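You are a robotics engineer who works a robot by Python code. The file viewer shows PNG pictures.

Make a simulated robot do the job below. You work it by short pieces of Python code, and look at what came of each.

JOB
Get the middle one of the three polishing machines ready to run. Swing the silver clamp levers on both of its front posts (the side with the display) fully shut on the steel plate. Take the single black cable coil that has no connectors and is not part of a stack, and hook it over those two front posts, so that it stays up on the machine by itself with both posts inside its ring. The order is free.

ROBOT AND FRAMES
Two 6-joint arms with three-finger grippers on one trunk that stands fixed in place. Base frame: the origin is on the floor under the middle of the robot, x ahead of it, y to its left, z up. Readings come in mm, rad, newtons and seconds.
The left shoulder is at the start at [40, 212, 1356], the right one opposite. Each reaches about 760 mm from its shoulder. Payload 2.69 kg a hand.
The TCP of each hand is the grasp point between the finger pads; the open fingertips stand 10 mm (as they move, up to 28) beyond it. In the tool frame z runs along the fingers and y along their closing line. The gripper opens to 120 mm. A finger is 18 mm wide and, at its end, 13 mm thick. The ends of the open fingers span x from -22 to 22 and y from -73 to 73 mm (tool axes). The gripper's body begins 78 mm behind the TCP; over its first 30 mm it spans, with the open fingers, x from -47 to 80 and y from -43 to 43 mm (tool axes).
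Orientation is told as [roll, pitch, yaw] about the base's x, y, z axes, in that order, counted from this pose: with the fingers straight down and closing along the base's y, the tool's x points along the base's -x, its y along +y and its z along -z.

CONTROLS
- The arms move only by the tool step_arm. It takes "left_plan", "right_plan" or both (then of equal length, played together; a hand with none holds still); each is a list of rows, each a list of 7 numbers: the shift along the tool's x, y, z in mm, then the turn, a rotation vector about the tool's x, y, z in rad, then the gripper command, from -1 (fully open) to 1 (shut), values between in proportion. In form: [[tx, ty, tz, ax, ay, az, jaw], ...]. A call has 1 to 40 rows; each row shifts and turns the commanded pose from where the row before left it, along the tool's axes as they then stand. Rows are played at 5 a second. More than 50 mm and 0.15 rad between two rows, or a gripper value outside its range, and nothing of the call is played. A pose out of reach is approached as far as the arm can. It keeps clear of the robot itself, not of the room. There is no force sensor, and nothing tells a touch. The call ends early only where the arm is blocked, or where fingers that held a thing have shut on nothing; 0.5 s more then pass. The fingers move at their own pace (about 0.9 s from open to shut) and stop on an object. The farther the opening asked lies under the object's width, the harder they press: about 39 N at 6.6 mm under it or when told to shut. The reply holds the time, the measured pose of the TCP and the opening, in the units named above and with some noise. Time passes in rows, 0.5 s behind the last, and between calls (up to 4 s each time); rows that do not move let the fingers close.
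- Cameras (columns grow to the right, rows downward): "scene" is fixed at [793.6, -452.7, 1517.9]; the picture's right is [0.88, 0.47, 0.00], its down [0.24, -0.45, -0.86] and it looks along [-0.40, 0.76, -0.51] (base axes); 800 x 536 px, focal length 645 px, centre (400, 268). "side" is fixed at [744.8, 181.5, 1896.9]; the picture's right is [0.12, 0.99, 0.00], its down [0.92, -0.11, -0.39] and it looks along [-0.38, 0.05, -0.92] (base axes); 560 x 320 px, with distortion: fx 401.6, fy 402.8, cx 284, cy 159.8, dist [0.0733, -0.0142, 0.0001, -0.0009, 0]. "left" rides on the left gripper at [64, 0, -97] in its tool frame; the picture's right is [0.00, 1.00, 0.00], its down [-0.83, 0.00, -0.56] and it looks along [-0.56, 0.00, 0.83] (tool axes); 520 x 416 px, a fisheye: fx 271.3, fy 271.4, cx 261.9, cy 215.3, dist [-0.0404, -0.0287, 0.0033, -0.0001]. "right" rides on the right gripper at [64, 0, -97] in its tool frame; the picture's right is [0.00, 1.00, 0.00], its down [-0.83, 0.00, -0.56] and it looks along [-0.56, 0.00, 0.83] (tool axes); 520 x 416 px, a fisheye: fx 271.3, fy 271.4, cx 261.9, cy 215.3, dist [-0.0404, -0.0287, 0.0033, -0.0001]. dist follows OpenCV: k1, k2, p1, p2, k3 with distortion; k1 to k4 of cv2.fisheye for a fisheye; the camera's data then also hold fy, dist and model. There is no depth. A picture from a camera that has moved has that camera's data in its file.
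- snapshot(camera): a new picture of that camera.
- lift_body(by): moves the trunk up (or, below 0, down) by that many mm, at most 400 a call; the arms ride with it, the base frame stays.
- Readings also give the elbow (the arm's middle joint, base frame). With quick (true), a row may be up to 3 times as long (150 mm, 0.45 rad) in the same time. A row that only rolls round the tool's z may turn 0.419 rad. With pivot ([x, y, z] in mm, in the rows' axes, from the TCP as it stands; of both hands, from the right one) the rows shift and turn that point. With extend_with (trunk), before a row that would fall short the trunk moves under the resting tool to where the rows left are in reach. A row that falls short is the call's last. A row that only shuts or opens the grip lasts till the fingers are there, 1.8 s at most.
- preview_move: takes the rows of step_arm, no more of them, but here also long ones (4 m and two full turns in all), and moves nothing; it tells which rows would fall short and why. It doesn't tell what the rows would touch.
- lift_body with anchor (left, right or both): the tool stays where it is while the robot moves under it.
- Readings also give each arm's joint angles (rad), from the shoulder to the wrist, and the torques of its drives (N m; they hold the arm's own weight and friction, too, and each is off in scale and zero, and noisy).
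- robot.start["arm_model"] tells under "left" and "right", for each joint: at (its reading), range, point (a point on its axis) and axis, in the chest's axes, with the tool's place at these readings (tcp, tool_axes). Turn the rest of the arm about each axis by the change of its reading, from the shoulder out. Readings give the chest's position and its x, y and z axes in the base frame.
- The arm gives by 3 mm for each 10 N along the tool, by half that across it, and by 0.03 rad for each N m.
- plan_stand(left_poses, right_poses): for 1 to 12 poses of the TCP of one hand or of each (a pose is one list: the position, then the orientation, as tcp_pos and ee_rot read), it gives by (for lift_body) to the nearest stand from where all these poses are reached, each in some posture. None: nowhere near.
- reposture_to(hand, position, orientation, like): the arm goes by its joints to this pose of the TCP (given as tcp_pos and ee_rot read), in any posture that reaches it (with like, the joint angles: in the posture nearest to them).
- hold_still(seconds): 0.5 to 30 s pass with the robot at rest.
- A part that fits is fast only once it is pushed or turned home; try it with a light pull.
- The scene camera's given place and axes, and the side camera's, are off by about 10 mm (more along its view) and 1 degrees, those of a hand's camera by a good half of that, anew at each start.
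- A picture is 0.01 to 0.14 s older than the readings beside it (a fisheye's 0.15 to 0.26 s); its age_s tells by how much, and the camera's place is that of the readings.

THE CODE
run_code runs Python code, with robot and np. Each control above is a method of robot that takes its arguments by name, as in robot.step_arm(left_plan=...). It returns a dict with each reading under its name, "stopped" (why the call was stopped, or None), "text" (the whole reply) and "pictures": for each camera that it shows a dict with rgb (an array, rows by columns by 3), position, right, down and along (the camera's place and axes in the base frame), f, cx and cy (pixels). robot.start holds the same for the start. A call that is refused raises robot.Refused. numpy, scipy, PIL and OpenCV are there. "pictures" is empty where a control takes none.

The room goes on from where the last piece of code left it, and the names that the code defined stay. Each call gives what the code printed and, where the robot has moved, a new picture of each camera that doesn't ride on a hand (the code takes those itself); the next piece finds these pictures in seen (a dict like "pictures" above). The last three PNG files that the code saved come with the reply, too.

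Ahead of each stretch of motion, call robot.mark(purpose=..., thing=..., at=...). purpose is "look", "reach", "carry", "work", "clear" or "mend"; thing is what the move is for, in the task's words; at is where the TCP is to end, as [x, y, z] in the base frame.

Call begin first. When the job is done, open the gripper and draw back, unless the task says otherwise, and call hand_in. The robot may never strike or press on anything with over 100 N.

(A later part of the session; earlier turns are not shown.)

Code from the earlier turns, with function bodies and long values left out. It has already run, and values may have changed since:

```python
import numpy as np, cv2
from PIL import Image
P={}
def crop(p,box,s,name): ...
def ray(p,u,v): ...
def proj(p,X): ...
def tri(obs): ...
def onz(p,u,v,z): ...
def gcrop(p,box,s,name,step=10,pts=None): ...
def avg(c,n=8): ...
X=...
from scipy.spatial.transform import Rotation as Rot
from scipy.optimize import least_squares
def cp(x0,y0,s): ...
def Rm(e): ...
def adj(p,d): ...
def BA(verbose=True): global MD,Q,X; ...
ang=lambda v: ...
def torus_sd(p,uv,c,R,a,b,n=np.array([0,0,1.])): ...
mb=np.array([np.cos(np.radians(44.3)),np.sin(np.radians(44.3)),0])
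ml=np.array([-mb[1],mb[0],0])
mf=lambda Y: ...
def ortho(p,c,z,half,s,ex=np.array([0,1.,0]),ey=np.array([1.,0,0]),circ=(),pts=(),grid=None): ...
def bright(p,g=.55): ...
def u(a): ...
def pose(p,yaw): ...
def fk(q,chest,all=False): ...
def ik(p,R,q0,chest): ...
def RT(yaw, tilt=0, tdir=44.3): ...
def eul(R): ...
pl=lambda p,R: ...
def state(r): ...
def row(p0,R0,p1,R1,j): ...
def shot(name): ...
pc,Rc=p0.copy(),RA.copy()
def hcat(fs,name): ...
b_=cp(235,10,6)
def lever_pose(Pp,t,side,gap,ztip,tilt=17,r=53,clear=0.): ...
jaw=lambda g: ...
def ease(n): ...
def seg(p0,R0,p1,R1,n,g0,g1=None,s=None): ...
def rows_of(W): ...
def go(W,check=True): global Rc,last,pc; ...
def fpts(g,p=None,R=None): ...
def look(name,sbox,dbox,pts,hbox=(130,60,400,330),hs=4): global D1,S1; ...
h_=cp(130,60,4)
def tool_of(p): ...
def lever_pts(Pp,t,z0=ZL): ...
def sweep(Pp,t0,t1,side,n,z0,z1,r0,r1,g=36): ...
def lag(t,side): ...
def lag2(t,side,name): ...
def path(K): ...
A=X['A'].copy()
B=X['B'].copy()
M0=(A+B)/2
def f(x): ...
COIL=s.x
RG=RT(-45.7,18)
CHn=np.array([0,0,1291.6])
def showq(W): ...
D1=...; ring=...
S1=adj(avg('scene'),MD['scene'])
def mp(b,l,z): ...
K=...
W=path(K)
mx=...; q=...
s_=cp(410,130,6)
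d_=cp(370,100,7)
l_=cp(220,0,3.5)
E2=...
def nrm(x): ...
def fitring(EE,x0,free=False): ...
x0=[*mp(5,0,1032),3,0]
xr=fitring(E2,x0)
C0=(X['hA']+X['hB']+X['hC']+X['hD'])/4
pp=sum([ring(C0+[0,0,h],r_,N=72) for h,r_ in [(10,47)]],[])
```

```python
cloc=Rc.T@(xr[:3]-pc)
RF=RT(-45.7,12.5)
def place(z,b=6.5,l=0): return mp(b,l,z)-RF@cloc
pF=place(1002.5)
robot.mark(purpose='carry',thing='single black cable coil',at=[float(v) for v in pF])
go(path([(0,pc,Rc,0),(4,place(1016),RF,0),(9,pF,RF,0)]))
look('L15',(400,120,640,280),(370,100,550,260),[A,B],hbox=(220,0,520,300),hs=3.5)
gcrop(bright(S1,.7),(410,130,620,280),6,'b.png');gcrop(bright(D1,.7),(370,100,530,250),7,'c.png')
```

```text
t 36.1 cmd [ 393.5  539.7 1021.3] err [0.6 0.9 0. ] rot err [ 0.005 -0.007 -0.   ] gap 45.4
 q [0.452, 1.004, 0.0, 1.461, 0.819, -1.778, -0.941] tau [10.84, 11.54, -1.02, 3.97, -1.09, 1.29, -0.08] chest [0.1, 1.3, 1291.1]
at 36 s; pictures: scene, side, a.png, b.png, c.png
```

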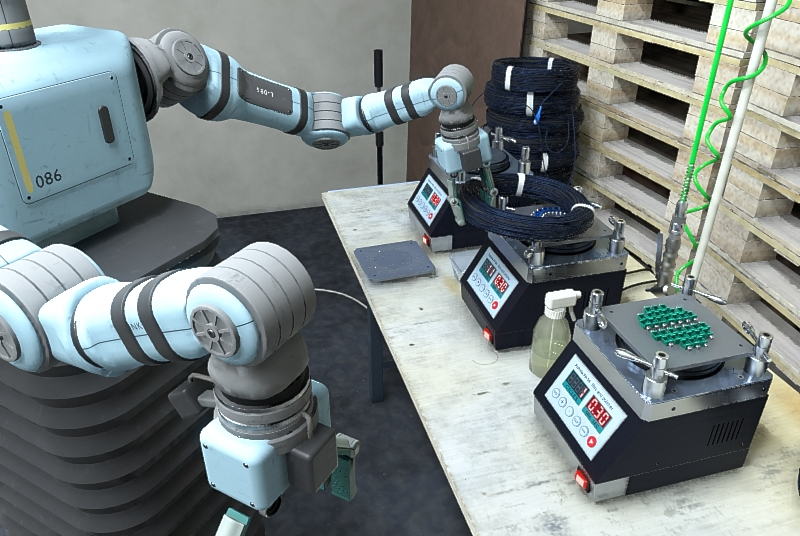

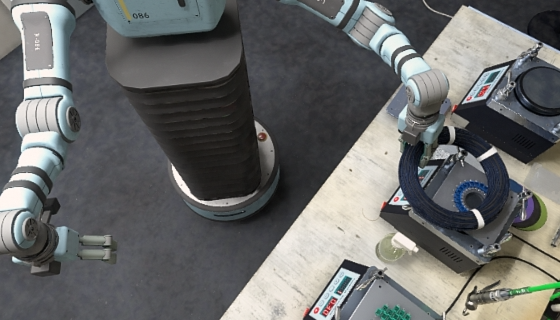

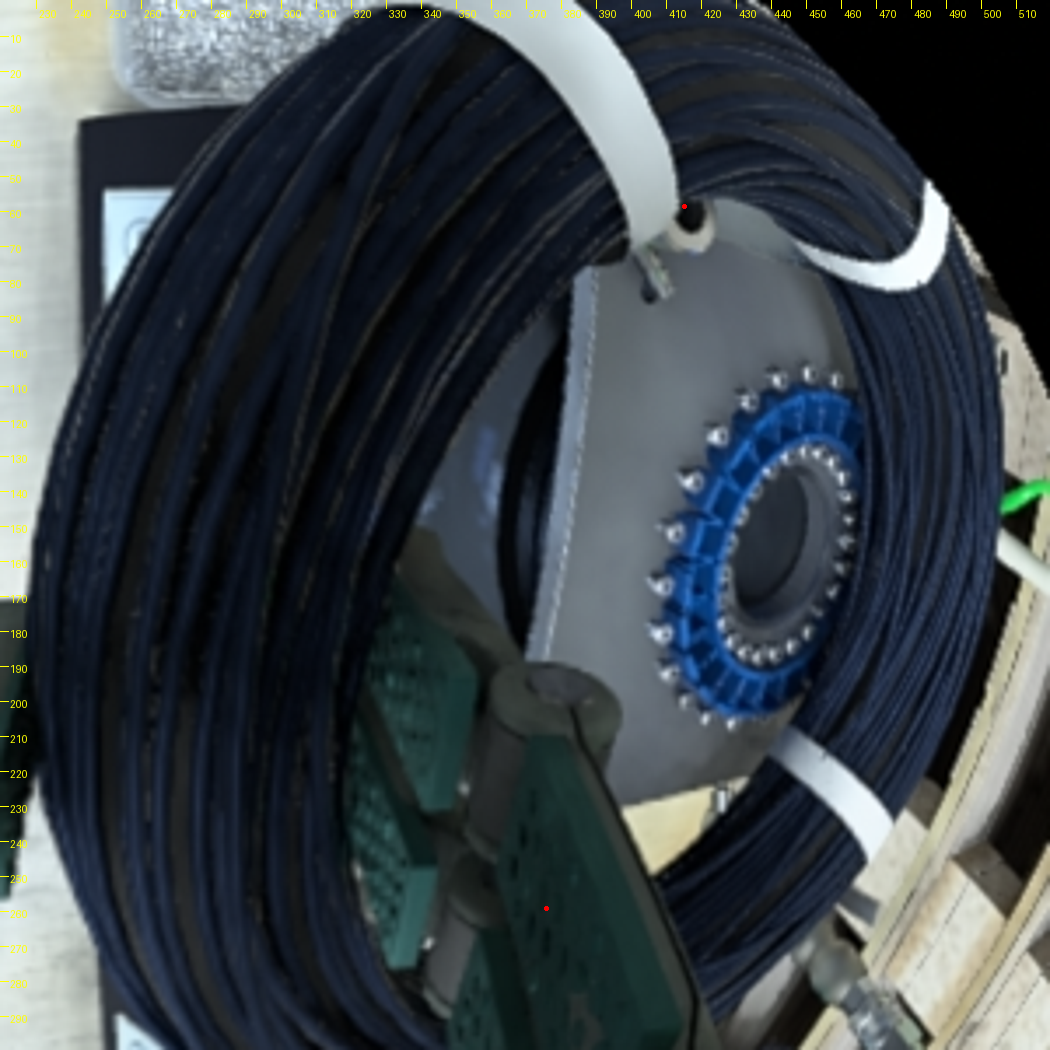

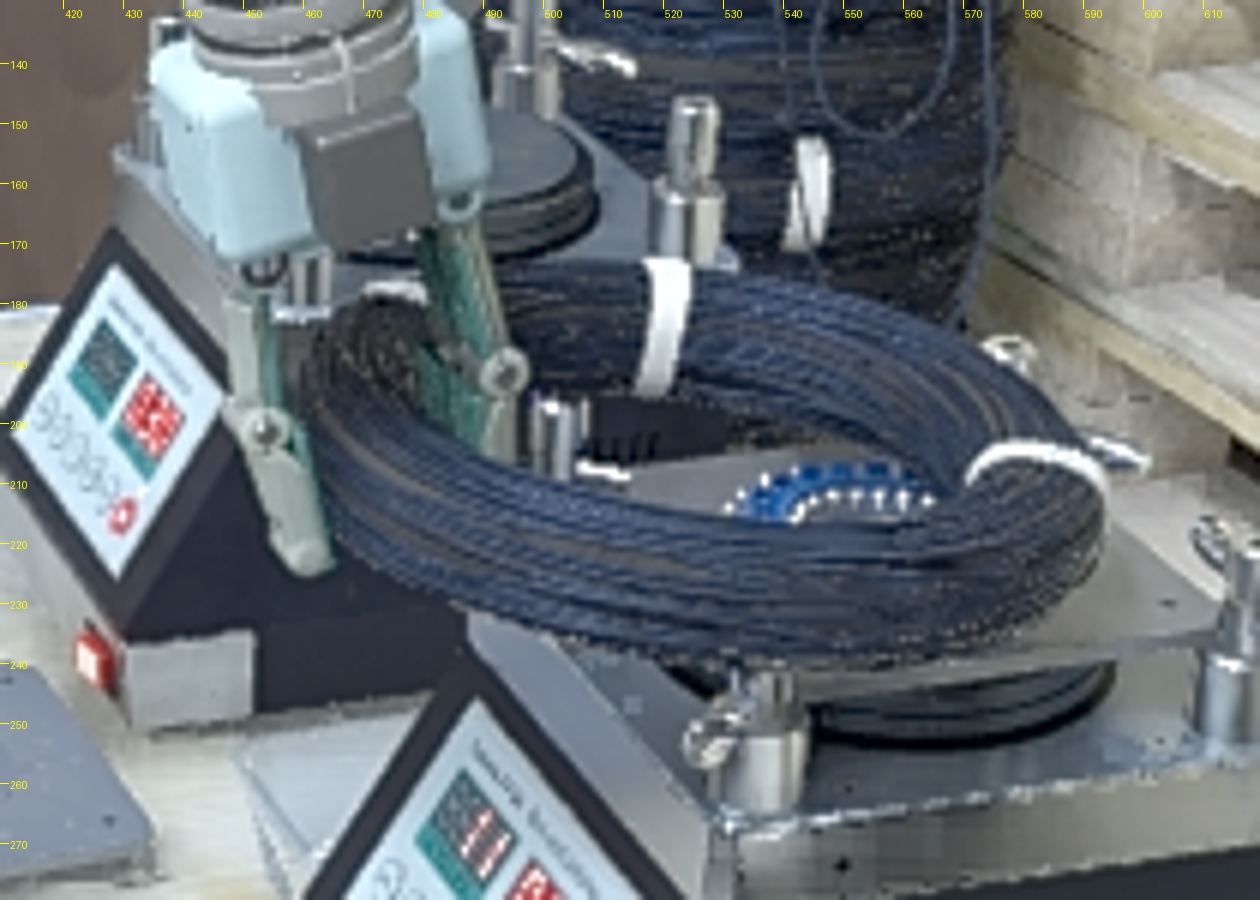

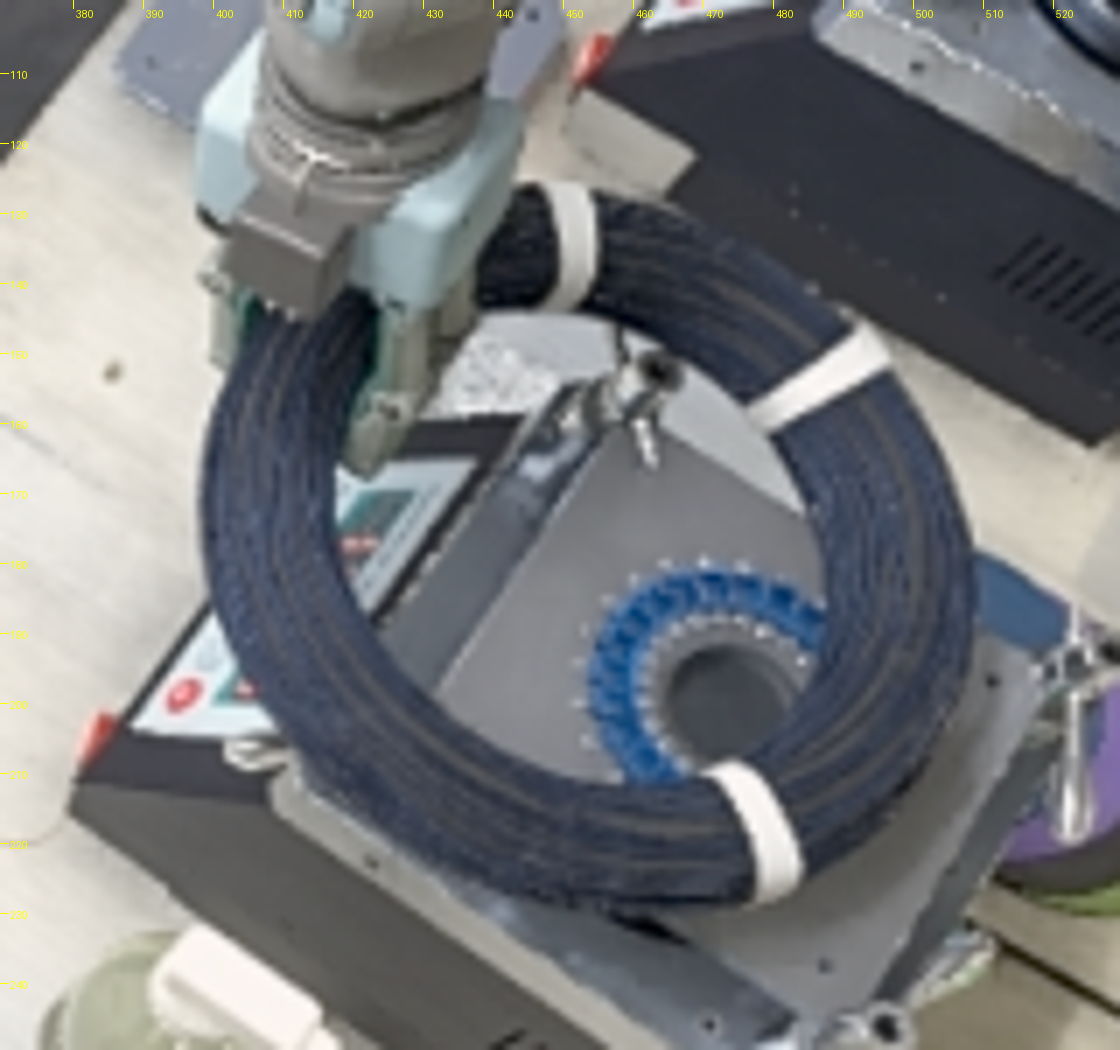

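```python
E3=[(S1,[s_(*q) for q in [(298,390),(330,315),(540,260),(760,272),(900,310),(1030,390),(1104,540),(1060,605),(950,648),(800,667),(620,648),(500,617),(500,462),(620,497),(750,519),(900,522),(620,395),(860,445)]]),
(D1,[d_(*q) for q in [(198,510),(218,395),(215,610),(272,725),(400,835),(500,884),(680,905),(860,830),(977,600),(950,465),(650,203),(520,184),(530,310),(620,322),(700,365),(790,475),(826,590),(815,660),(770,740),(620,785),(520,762),(430,697),(360,600),(335,490)]]),
(Q['L15'],E2[2][1])]
xr3=fitring(E3,[*mp(6,0,1006),8,0]);fitring(E3[:2],[*mp(6,0,1006),8,0])
def seat(x):
    n=nrm(x)
    for nm,Y in (('A',A),('B',B)):
        d=Y-x[:3];h=d@n;rho=np.linalg.norm(d-h*n)
        rim=[Y+8.1*u(t)-x[:3] for t in range(0,360,5)]
        gap=min(np.hypot(np.linalg.norm(v-(v@n)*n)-104.6,v@n) for v in rim)-21
        print(nm,'rho',rho.round(1),'h',h.round(1),'gap to strand',round(gap,1))
    print('rear bottom',min(p[2] for p in ring(x[:3],104.6,n))-21)
seat(xr3)
```

```text
centre (b,l,z) [   7.3   -0.6 1008.1] tilt deg [ 4.9 -0. ] [] rms 1.27
centre (b,l,z) [   7.2   -0.6 1008.2] tilt deg [4.8 0.1] [] rms 1.36
A rho 78.7 h -16.2 gap to strand 3.1
B rho 79.8 h -16.2 gap to strand 2.3
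rear bottom 978.2087400471112
at 36 s; pictures: none, as the robot has not moved
```

```python
piv=mp(111,0,978)
def about(deg):
    Rr=Rot.from_rotvec(np.radians(deg)*u(44.3-90)).as_matrix()
    return piv+Rr@(pc-piv),Rr@Rc
p1,R1=about(2.5);print(p1-pc)
pm,Rmm=tool_of(P['L15']);print('before',(pm-pc).round(1),Rot.from_matrix(Rmm@Rc.T).as_rotvec().round(4))
go(seg(pc,Rc,p1,R1,3,0))
look('L16',(400,120,640,280),(370,100,550,260),[A,B],hbox=(220,0,520,300),hs=3.5)
pm,Rmm=tool_of(P['L16']);print('after',(pm-pc).round(1),Rot.from_matrix(Rmm@Rc.T).as_rotvec().round(4))
gcrop(bright(S1,.7),(410,130,620,280),6,'b.png');gcrop(bright(D1,.7),(370,100,530,250),7,'c.png')
p15,R15=tool_of(P['L15']);print(mf(pm+Rmm@R15.T@(xr3[:3]-p15)))
```

```text
[-1.20973291 -1.1805289  -9.08381406]
before [ 0.1  0.5 -0.4] [ 0.0048 -0.006  -0.0041]
t 37.2 cmd [ 392.3  538.5 1012.2] err [ 0.4 -0.3  2.7] rot err [ 0.026 -0.028  0.001] gap 45.4
 q [0.344, 1.042, 0.0, 1.552, 0.831, -1.681, -0.859] tau [7.48, 9.41, -0.72, 2.52, -0.23, -0.33, -0.05] chest [0.3, -0.0, 1290.8]
after [-0.3 -0.1  2.2] [ 0.0253 -0.0271 -0.0033]
[   5.6   -0.7 1009.1]
at 37 s; pictures: scene, side, a.png, b.png, c.png
```

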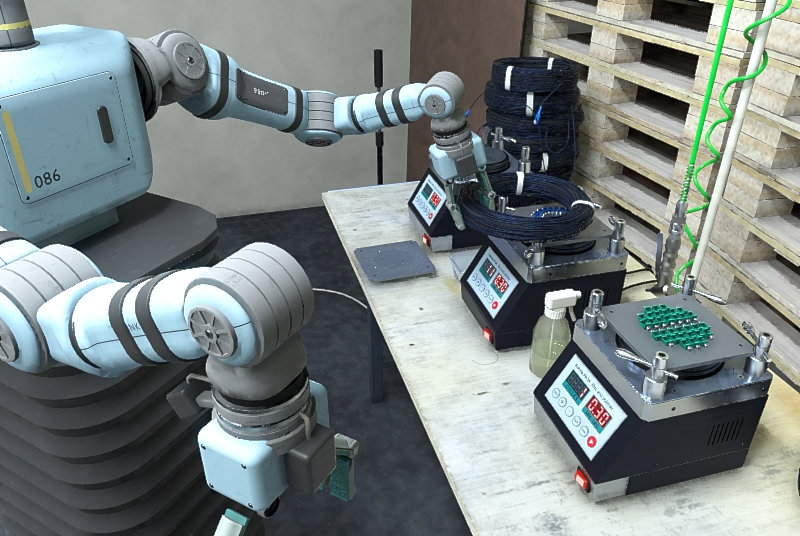

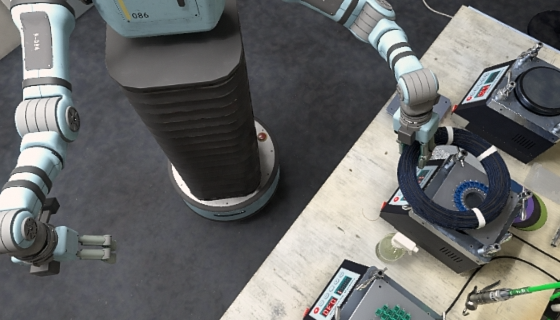

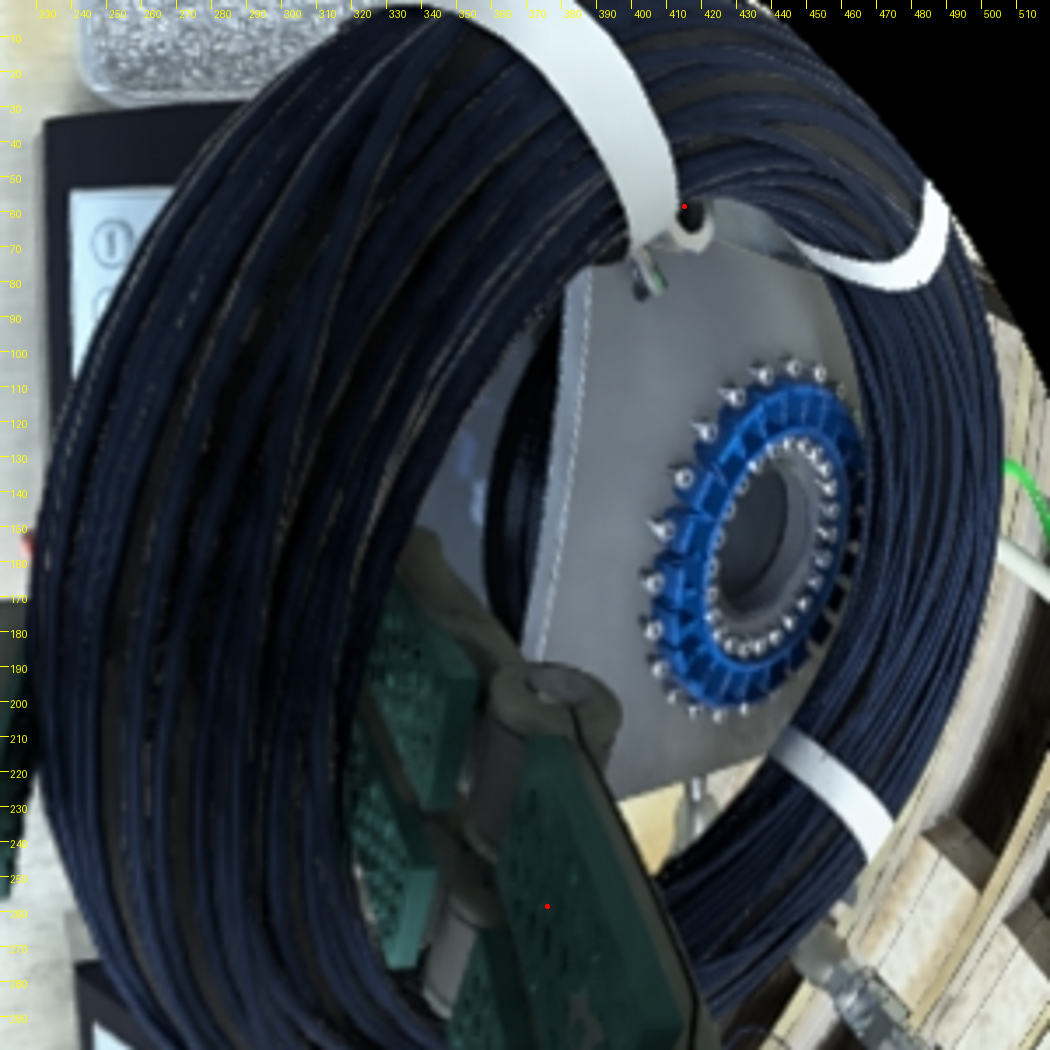

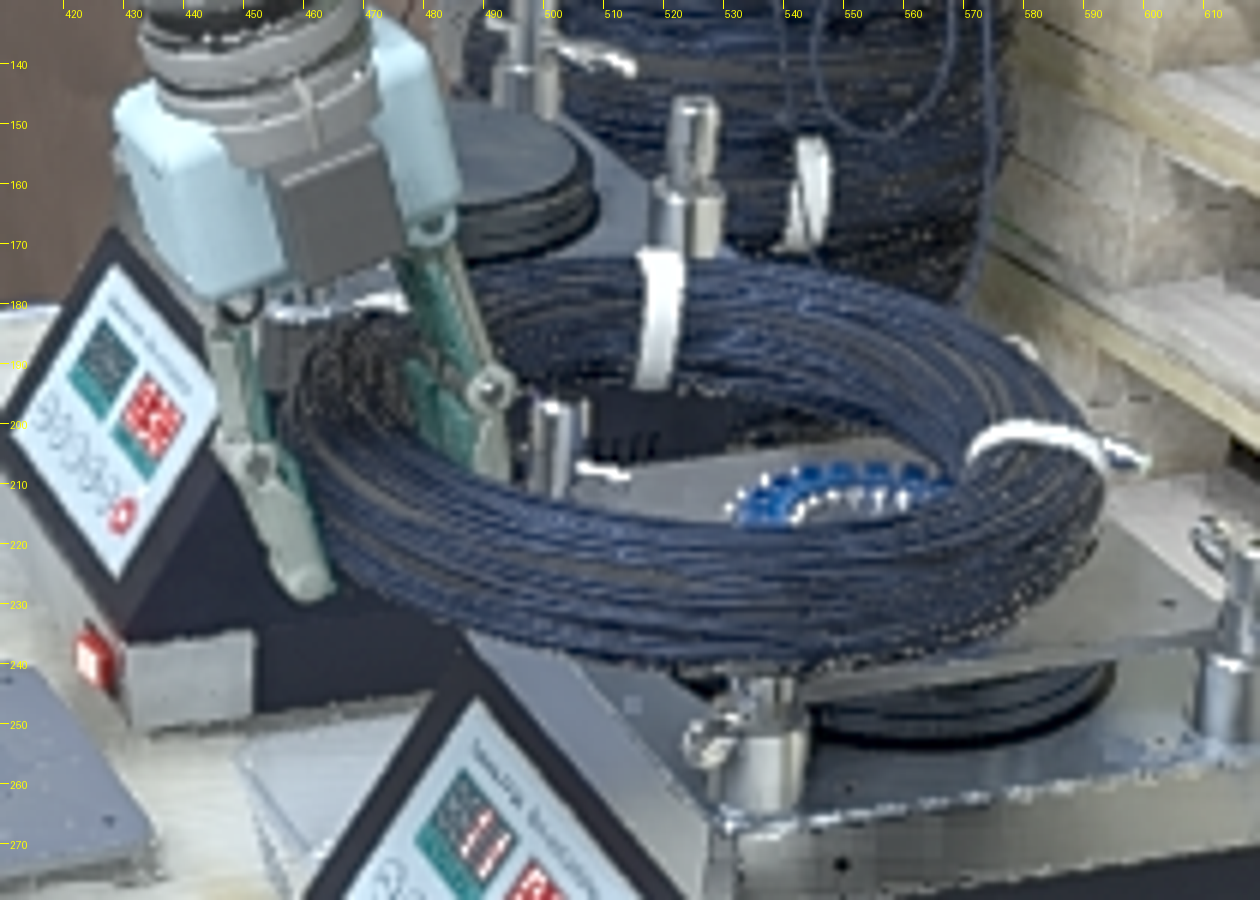

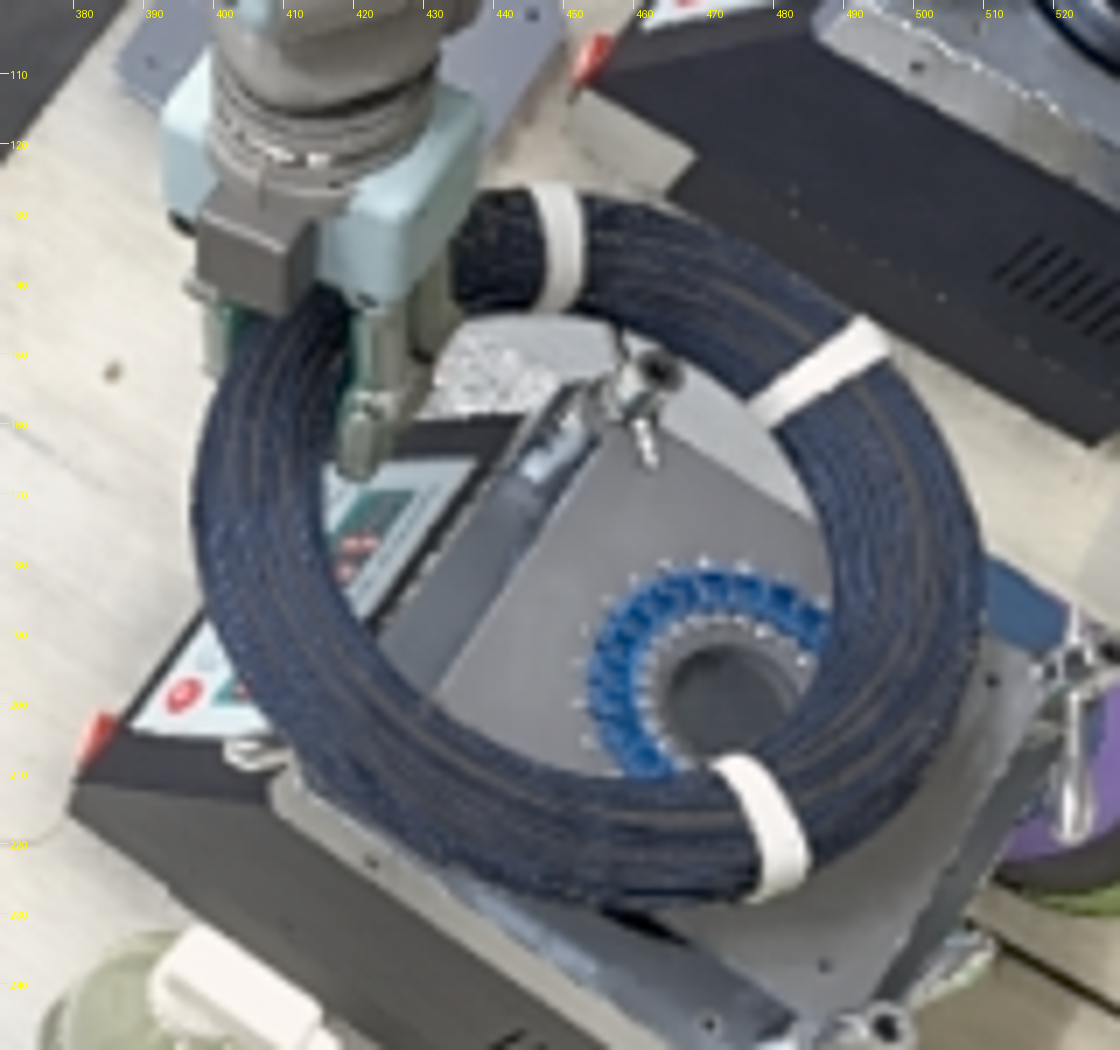

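```python
Rr=Rot.from_rotvec(np.radians(-2.7)*u(44.3-90)).as_matrix();piv=mp(0,0,992.5)
p1=piv+Rr@(p15-piv);R1=RT(-45.7,10.2);print(p1,Rot.from_matrix(Rr@R15@R1.T).as_rotvec())
robot.mark(purpose='carry',thing='single black cable coil',at=[float(v) for v in p1])
go(seg(pc,Rc,p1,R1,5,0))
shot('L17');pm,Rmm=tool_of(P['L17']);er=Rot.from_matrix(Rmm@Rc.T).as_rotvec();print((pm-pc).round(1),er.round(4),mf(pm+Rmm@R15.T@(xr3[:3]-p15)))
pEnd=mp(-190,-20,1100)
K=[(0,pc,Rc,72),(4,pc-Rc[:,2]*58,RT(-45.7,13),76),(9,pEnd,RT(-45.7,18),90)]
Wout=[(pc,Rc,72)]+path(K);showq(Wout);print(robot.preview_move(left_plan=rows_of(Wout))['text'])
```

```text
[ 394.59987776  541.17982984 1025.39646029] [-0.00016057 -0.00114236 -0.0040673 ]
t 38.7 cmd [ 394.6  541.2 1025.4] err [-0.5  0.1 -0.6] rot err [ 0.009 -0.014 -0.003] gap 45.4
 q [0.508, 0.984, 0.0, 1.407, 0.801, -1.82, -0.988] tau [10.17, 11.22, -0.88, 4.18, -0.33, 0.69, 0.16] chest [1.1, 0.8, 1290.4]
[-0.9  0.5 -0.9] [ 0.0089 -0.0128 -0.0078] [   8.     0.  1008.3]
[ 395.  541. 1025.] [-94.5  -1.7] 72 [ 0.53  0.97  1.37  0.78 -1.84 -1.01] 0.0
[ 394.  541. 1033.] [-95.3  -1.7] 72 [ 0.54  0.98  1.39  0.79 -1.85 -1.  ] 0.0
[ 392.  539. 1051.] [-97.5  -1.6] 73 [ 0.56  1.    1.43  0.81 -1.89 -0.98] 0.0
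[ 390.  537. 1070.] [-100.7   -1.6] 75 [ 0.57  1.03  1.48  0.84 -1.93 -0.95] 0.0
[ 387.  534. 1082.] [-104.7   -1.7] 76 [ 0.57  1.05  1.53  0.87 -1.95 -0.91] 0.0
[ 380.  524. 1088.] [-116.4   -3.7] 78 [ 0.52  1.1   1.62  0.93 -1.94 -0.83] 0.0
[ 368.  506. 1093.] [-137.9   -8.2] 82 [ 0.42  1.18  1.77  1.04 -1.89 -0.69] 0.0
[ 355.  485. 1097.] [-162.1  -13.6] 86 [ 0.3   1.29  1.91  1.14 -1.82 -0.52] 0.0
[ 344.  468. 1099.] [-181.8  -18.1] 89 [ 0.2   1.41  2.03  1.22 -1.71 -0.39] 0.0
[ 339.  461. 1100.] [-190.  -20.] 90 [ 0.14  1.49  2.07  1.26 -1.64 -0.33] 0.0
every row is in reach
at 39 s; pictures: scene, side
```

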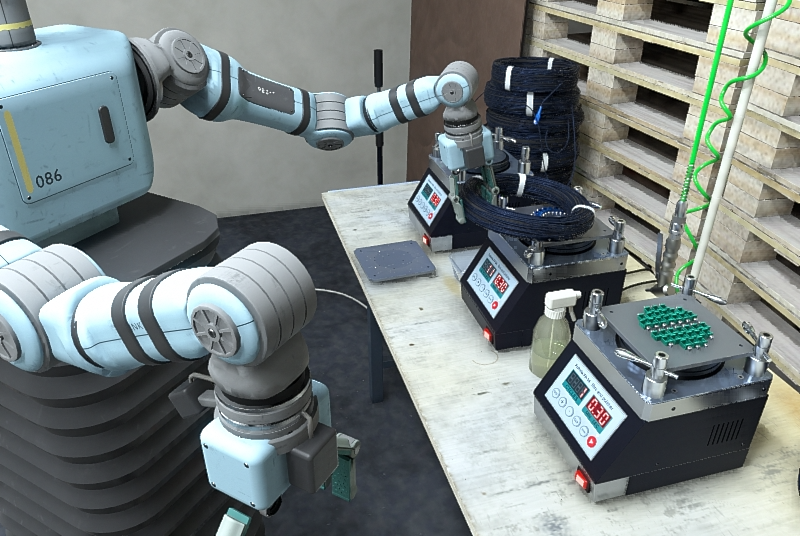

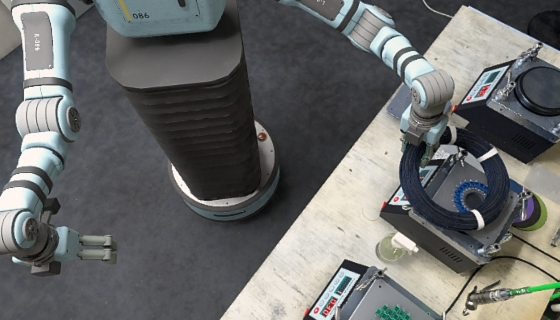

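```python
pEnd=mp(-185,-45,1100)
robot.mark(purpose='clear',thing='single black cable coil',at=[float(v) for v in pEnd])
go([(pc,Rc,74)])
look('L18',(400,120,640,280),(370,100,550,260),[A,B],hbox=(220,0,520,300),hs=3.5)
gcrop(bright(S1,.7),(410,130,620,280),6,'b.png');gcrop(bright(D1,.7),(370,100,530,250),7,'c.png')
```

```text
t 39.3 cmd [ 394.6  541.2 1025.4] err [ 0.  -0.2 -0.1] rot err [ 0.002  0.002 -0.004] gap 73.8
 q [0.536, 0.965, 0.0, 1.375, 0.778, -1.841, -1.014] tau [8.92, 8.71, -0.87, 3.77, -0.16, 0.41, 0.03] chest [-0.5, 0.2, 1289.9]
at 39 s; pictures: scene, side, a.png, b.png, c.png
```

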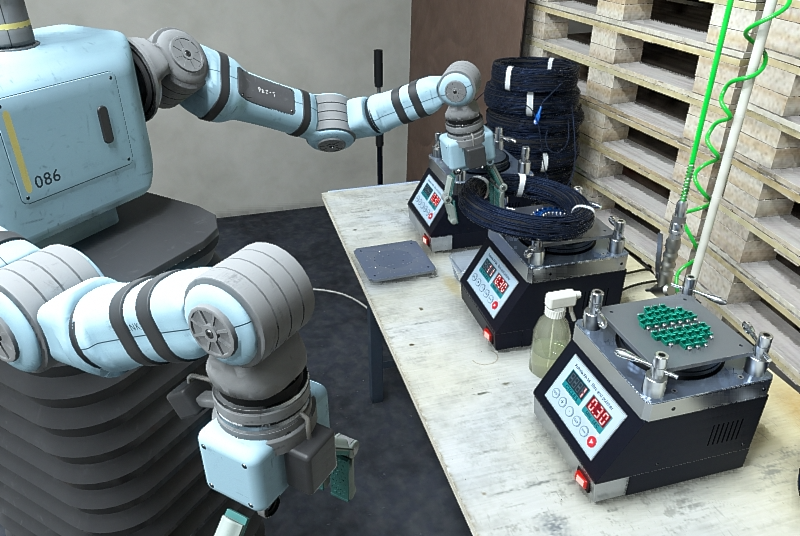

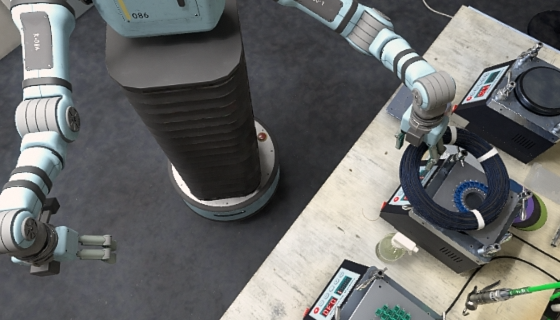

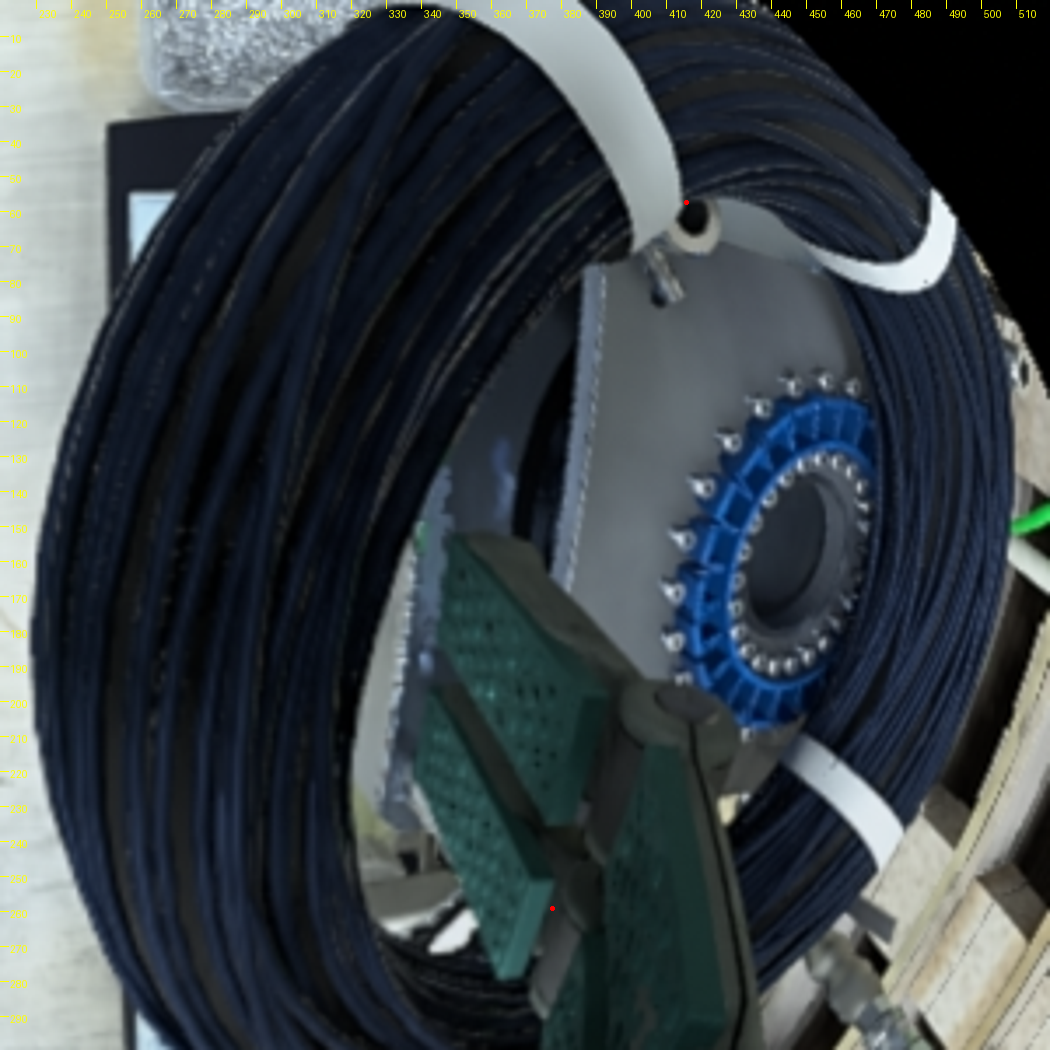

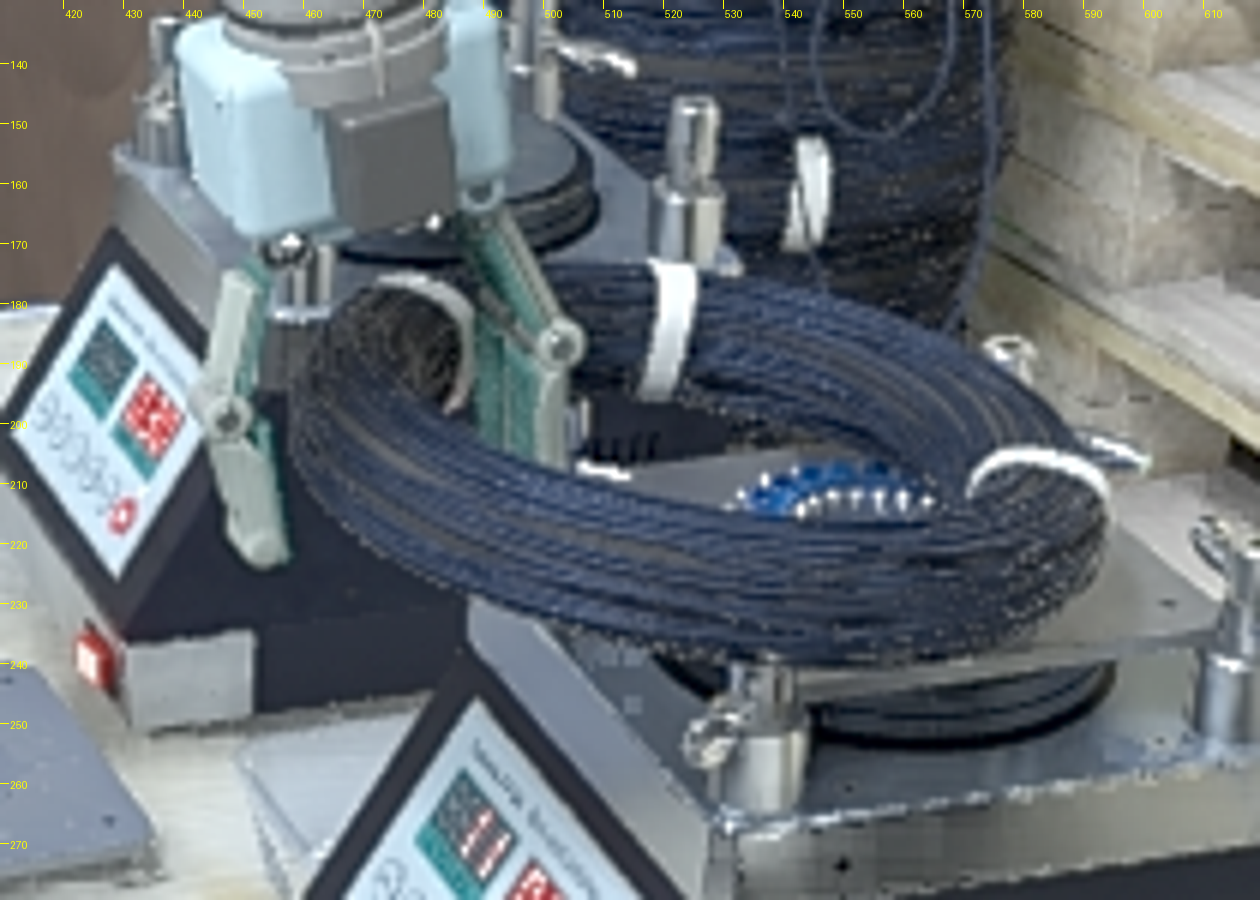

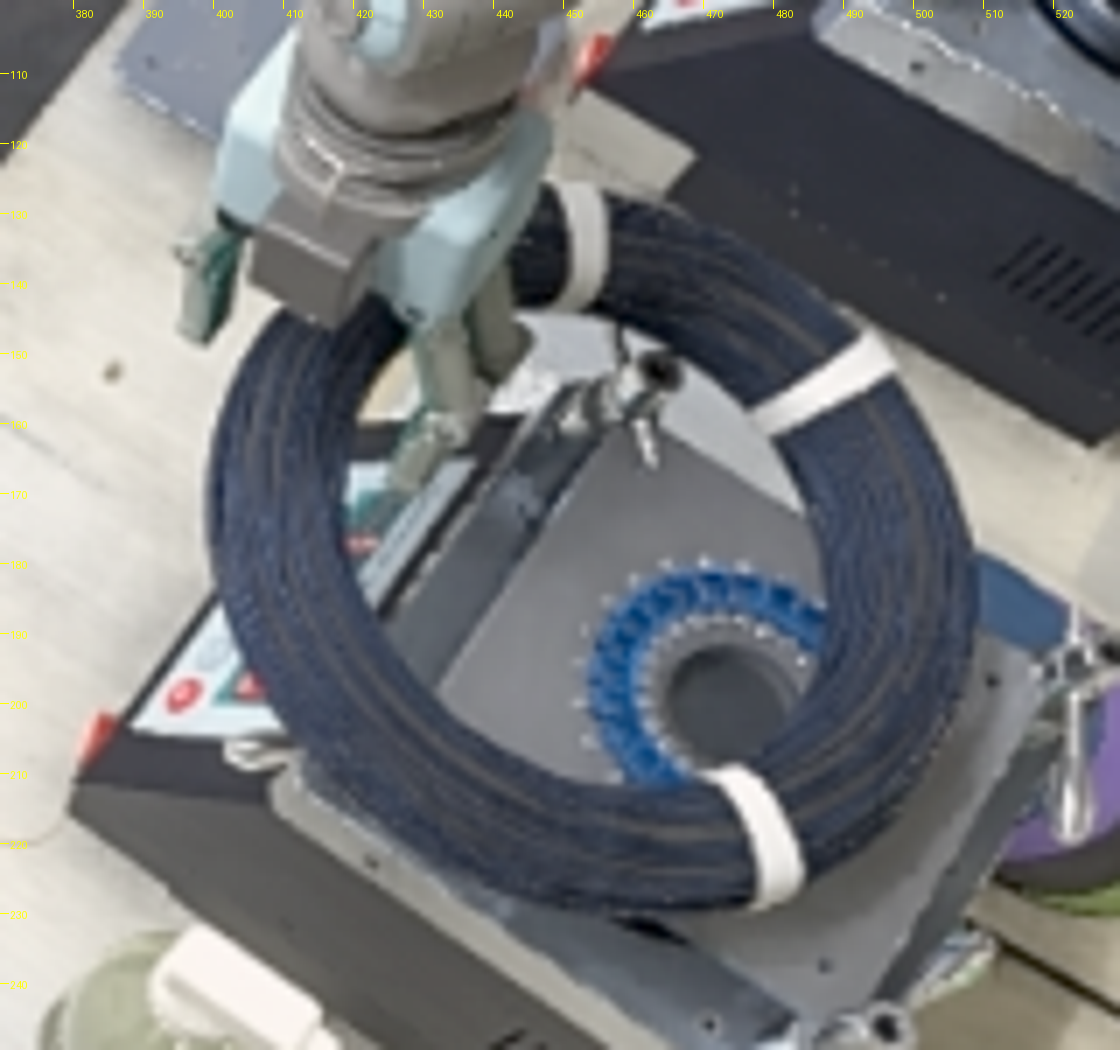

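```python
Srel,Drel=S1,D1
K=[(0,pc,Rc,74),(4,pc-Rc[:,2]*60,RT(-45.7,13),78),(10,pEnd,RT(-45.7,18),120)]
go(path(K))
look('L19',(400,120,640,280),(370,100,550,260),None,hbox=(240,30,520,310),hs=4)
gcrop(bright(S1,.7),(410,130,620,280),6,'b.png');gcrop(bright(D1,.7),(370,100,530,250),7,'c.png',pts=lever_pts(A,269.3)[::4]+lever_pts(B,179.3)[::4])
```

```text
t 41.9 cmd [ 360.1  447.  1100. ] err [-1.9  2.1 -1.5] rot err [-0.004 -0.005 -0.002] gap 120.0
 q [0.405, 1.129, 0.0, 2.04, 1.033, -2.007, -0.456] tau [7.94, 8.69, -0.74, 1.61, -0.26, 0.35, -0.06] chest [-0.4, 0.2, 1289.9]
at 42 s; pictures: scene, side, a.png, b.png, c.png
```

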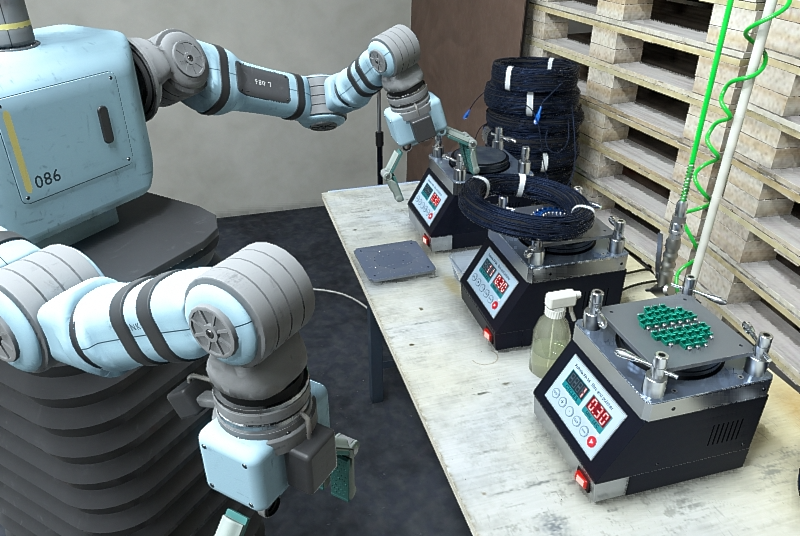

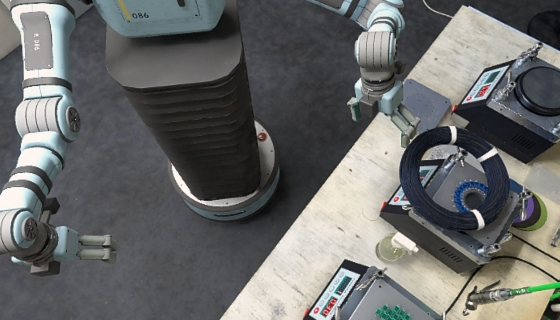

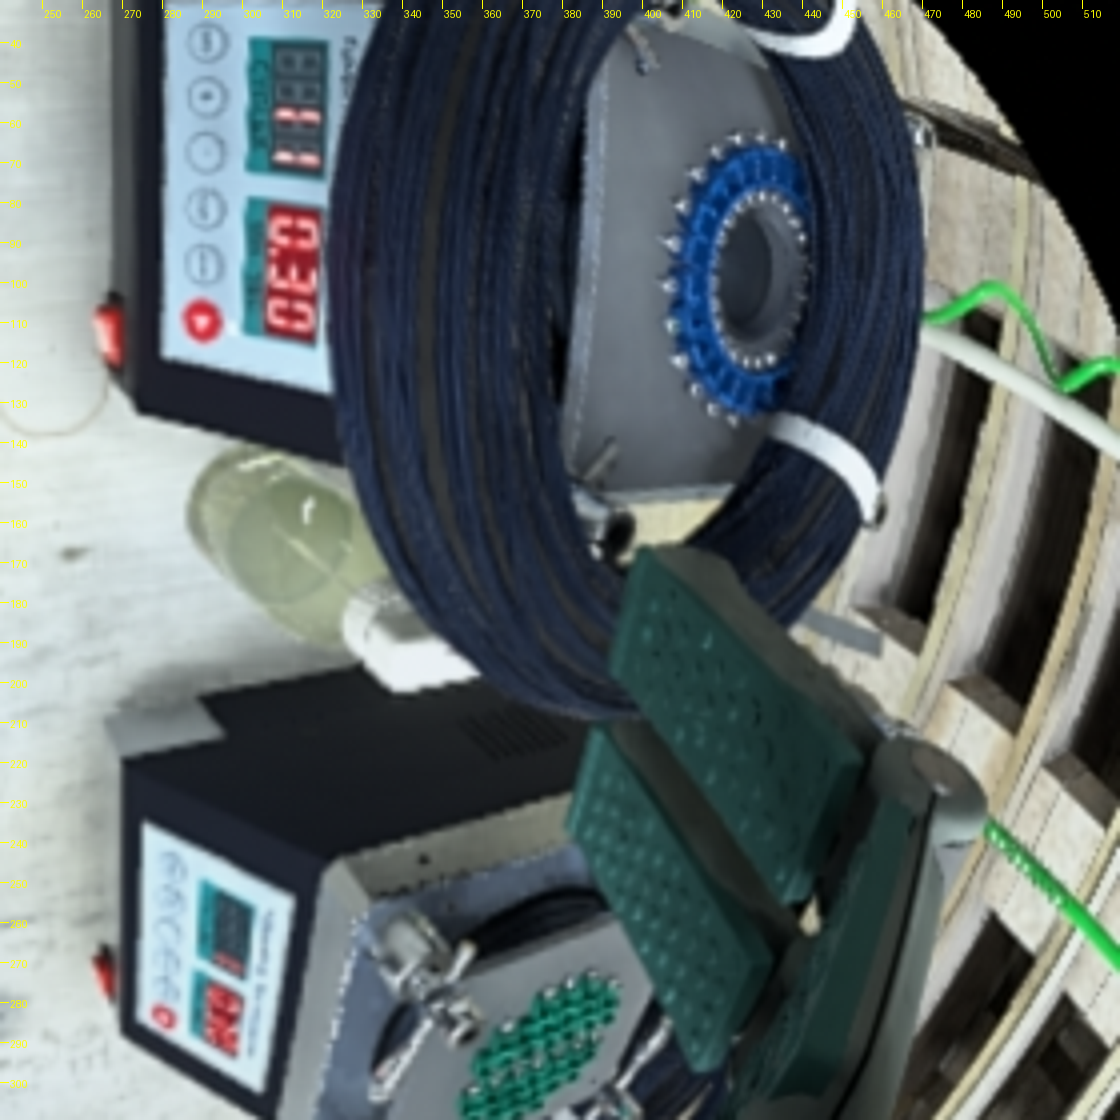

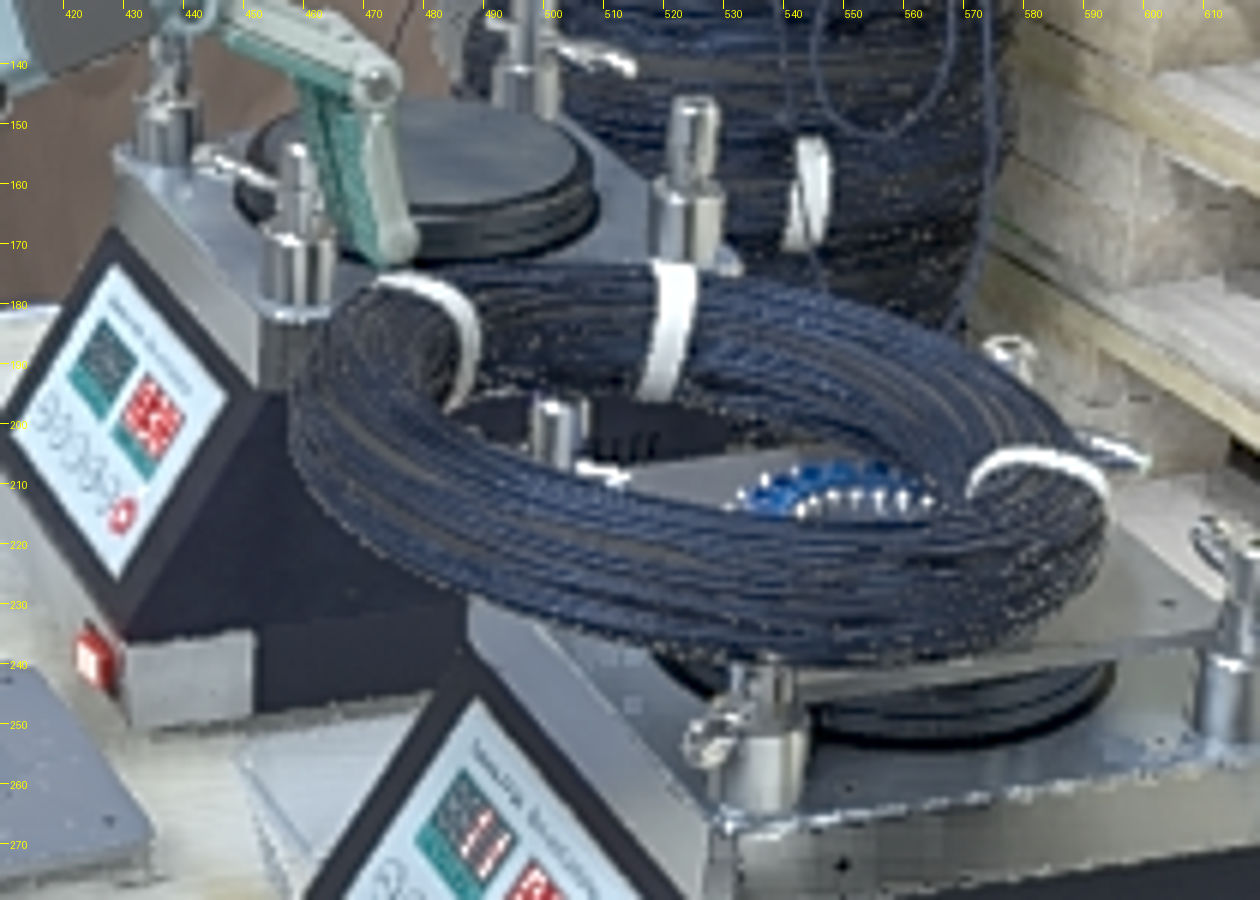

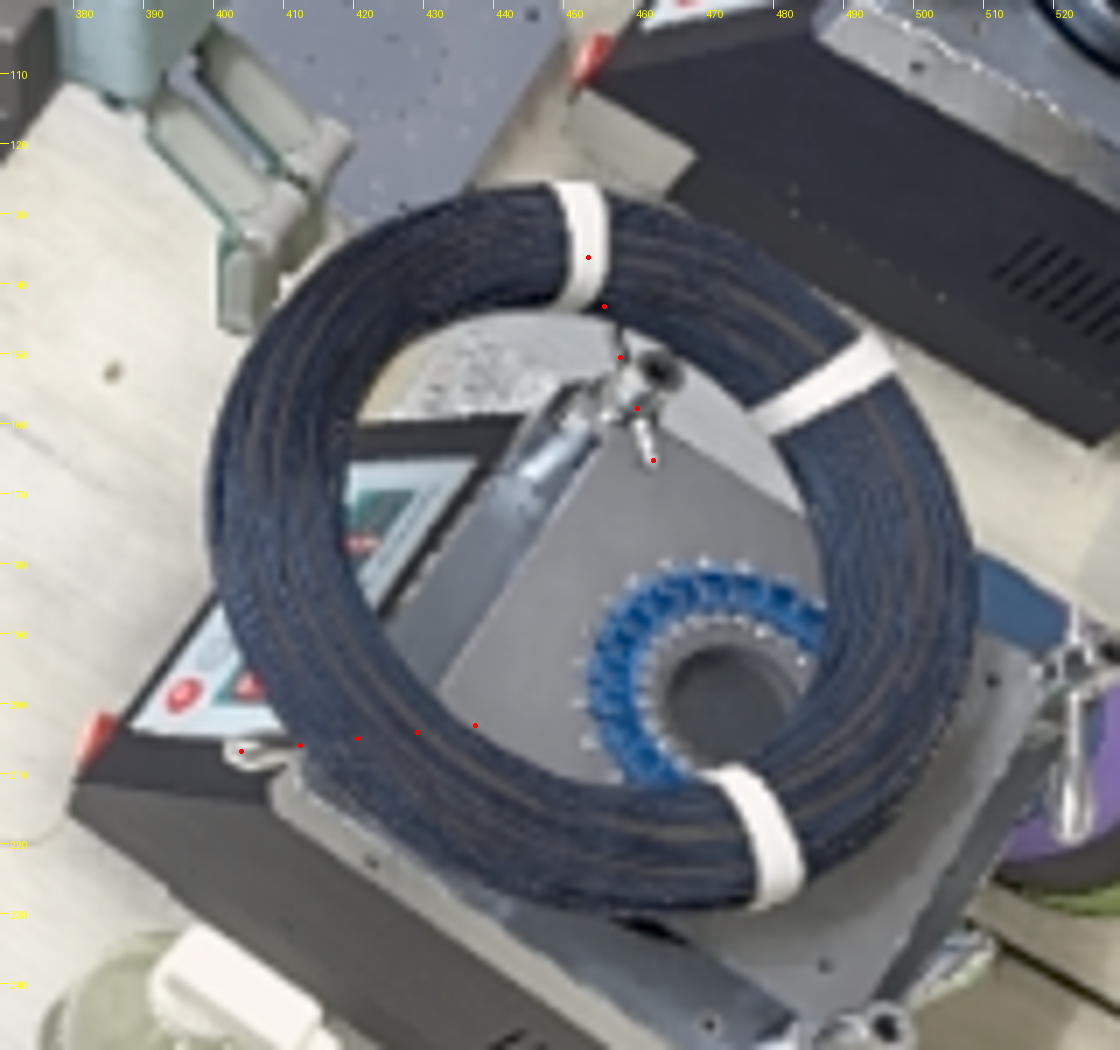

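```python
robot.hold_still(seconds=2)
S2=adj(avg('scene'),MD['scene']);D2=adj(avg('side'),MD['side'])
for a,b,box in [(Srel,S2,(510,168,600,245)),(Drel,D2,(455,125,515,235))]:
    g=lambda p:cv2.cvtColor(p['rgb'][box[1]:box[3],box[0]:box[2]],cv2.COLOR_RGB2GRAY).astype(np.float32)
    print('mean diff',np.abs(g(a)-g(b)).mean().round(2),cv2.findTransformECC(g(a),g(b),np.eye(2,3,dtype=np.float32),cv2.MOTION_TRANSLATION)[1][:,2])
E4=[(S2,[s_(*q) for q in [(291,430),(330,322),(540,260),(760,277),(900,315),(1030,397),(1105,545),(1060,612),(950,652),(800,667),(620,642),(500,608),(500,454),(620,492),(750,517),(900,523),(620,396)]]),
(D2,[d_(*q) for q in [(206,500),(226,385),(220,605),(275,720),(400,833),(680,910),(860,835),(979,600),(952,468),(650,200),(520,183),(400,215),(300,285),(530,308),(620,321),(700,365),(790,478),(827,592),(815,665),(770,745),(620,786),(520,762),(430,692),(362,595),(342,490),(365,390),(430,330)]])]
xf=fitring(E4,[*mp(8,0,1008),11,0]);seat(xf)
df=lambda a,b:np.clip(3*np.abs(a['rgb'].astype(int)-b['rgb']),0,255).astype(np.uint8)
Image.fromarray(df(P['scene'],S2)).save('a.png');Image.fromarray(df(P['side'],D2)).resize((1120,640)).save('b.png')
```

```text
mean diff 1.8 [0.03147014 0.02991154]
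mean diff 3.88 [0.07296584 0.02538382]
centre (b,l,z) [   8.5   -0.1 1007.9] tilt deg [5.8 0.1] [] rms 1.21
A rho 79.2 h -16.3 gap to strand 2.8
B rho 79.4 h -16.0 gap to strand 2.4
rear bottom 976.3914160735551
at 44 s; pictures: scene, side, a.png, b.png
```

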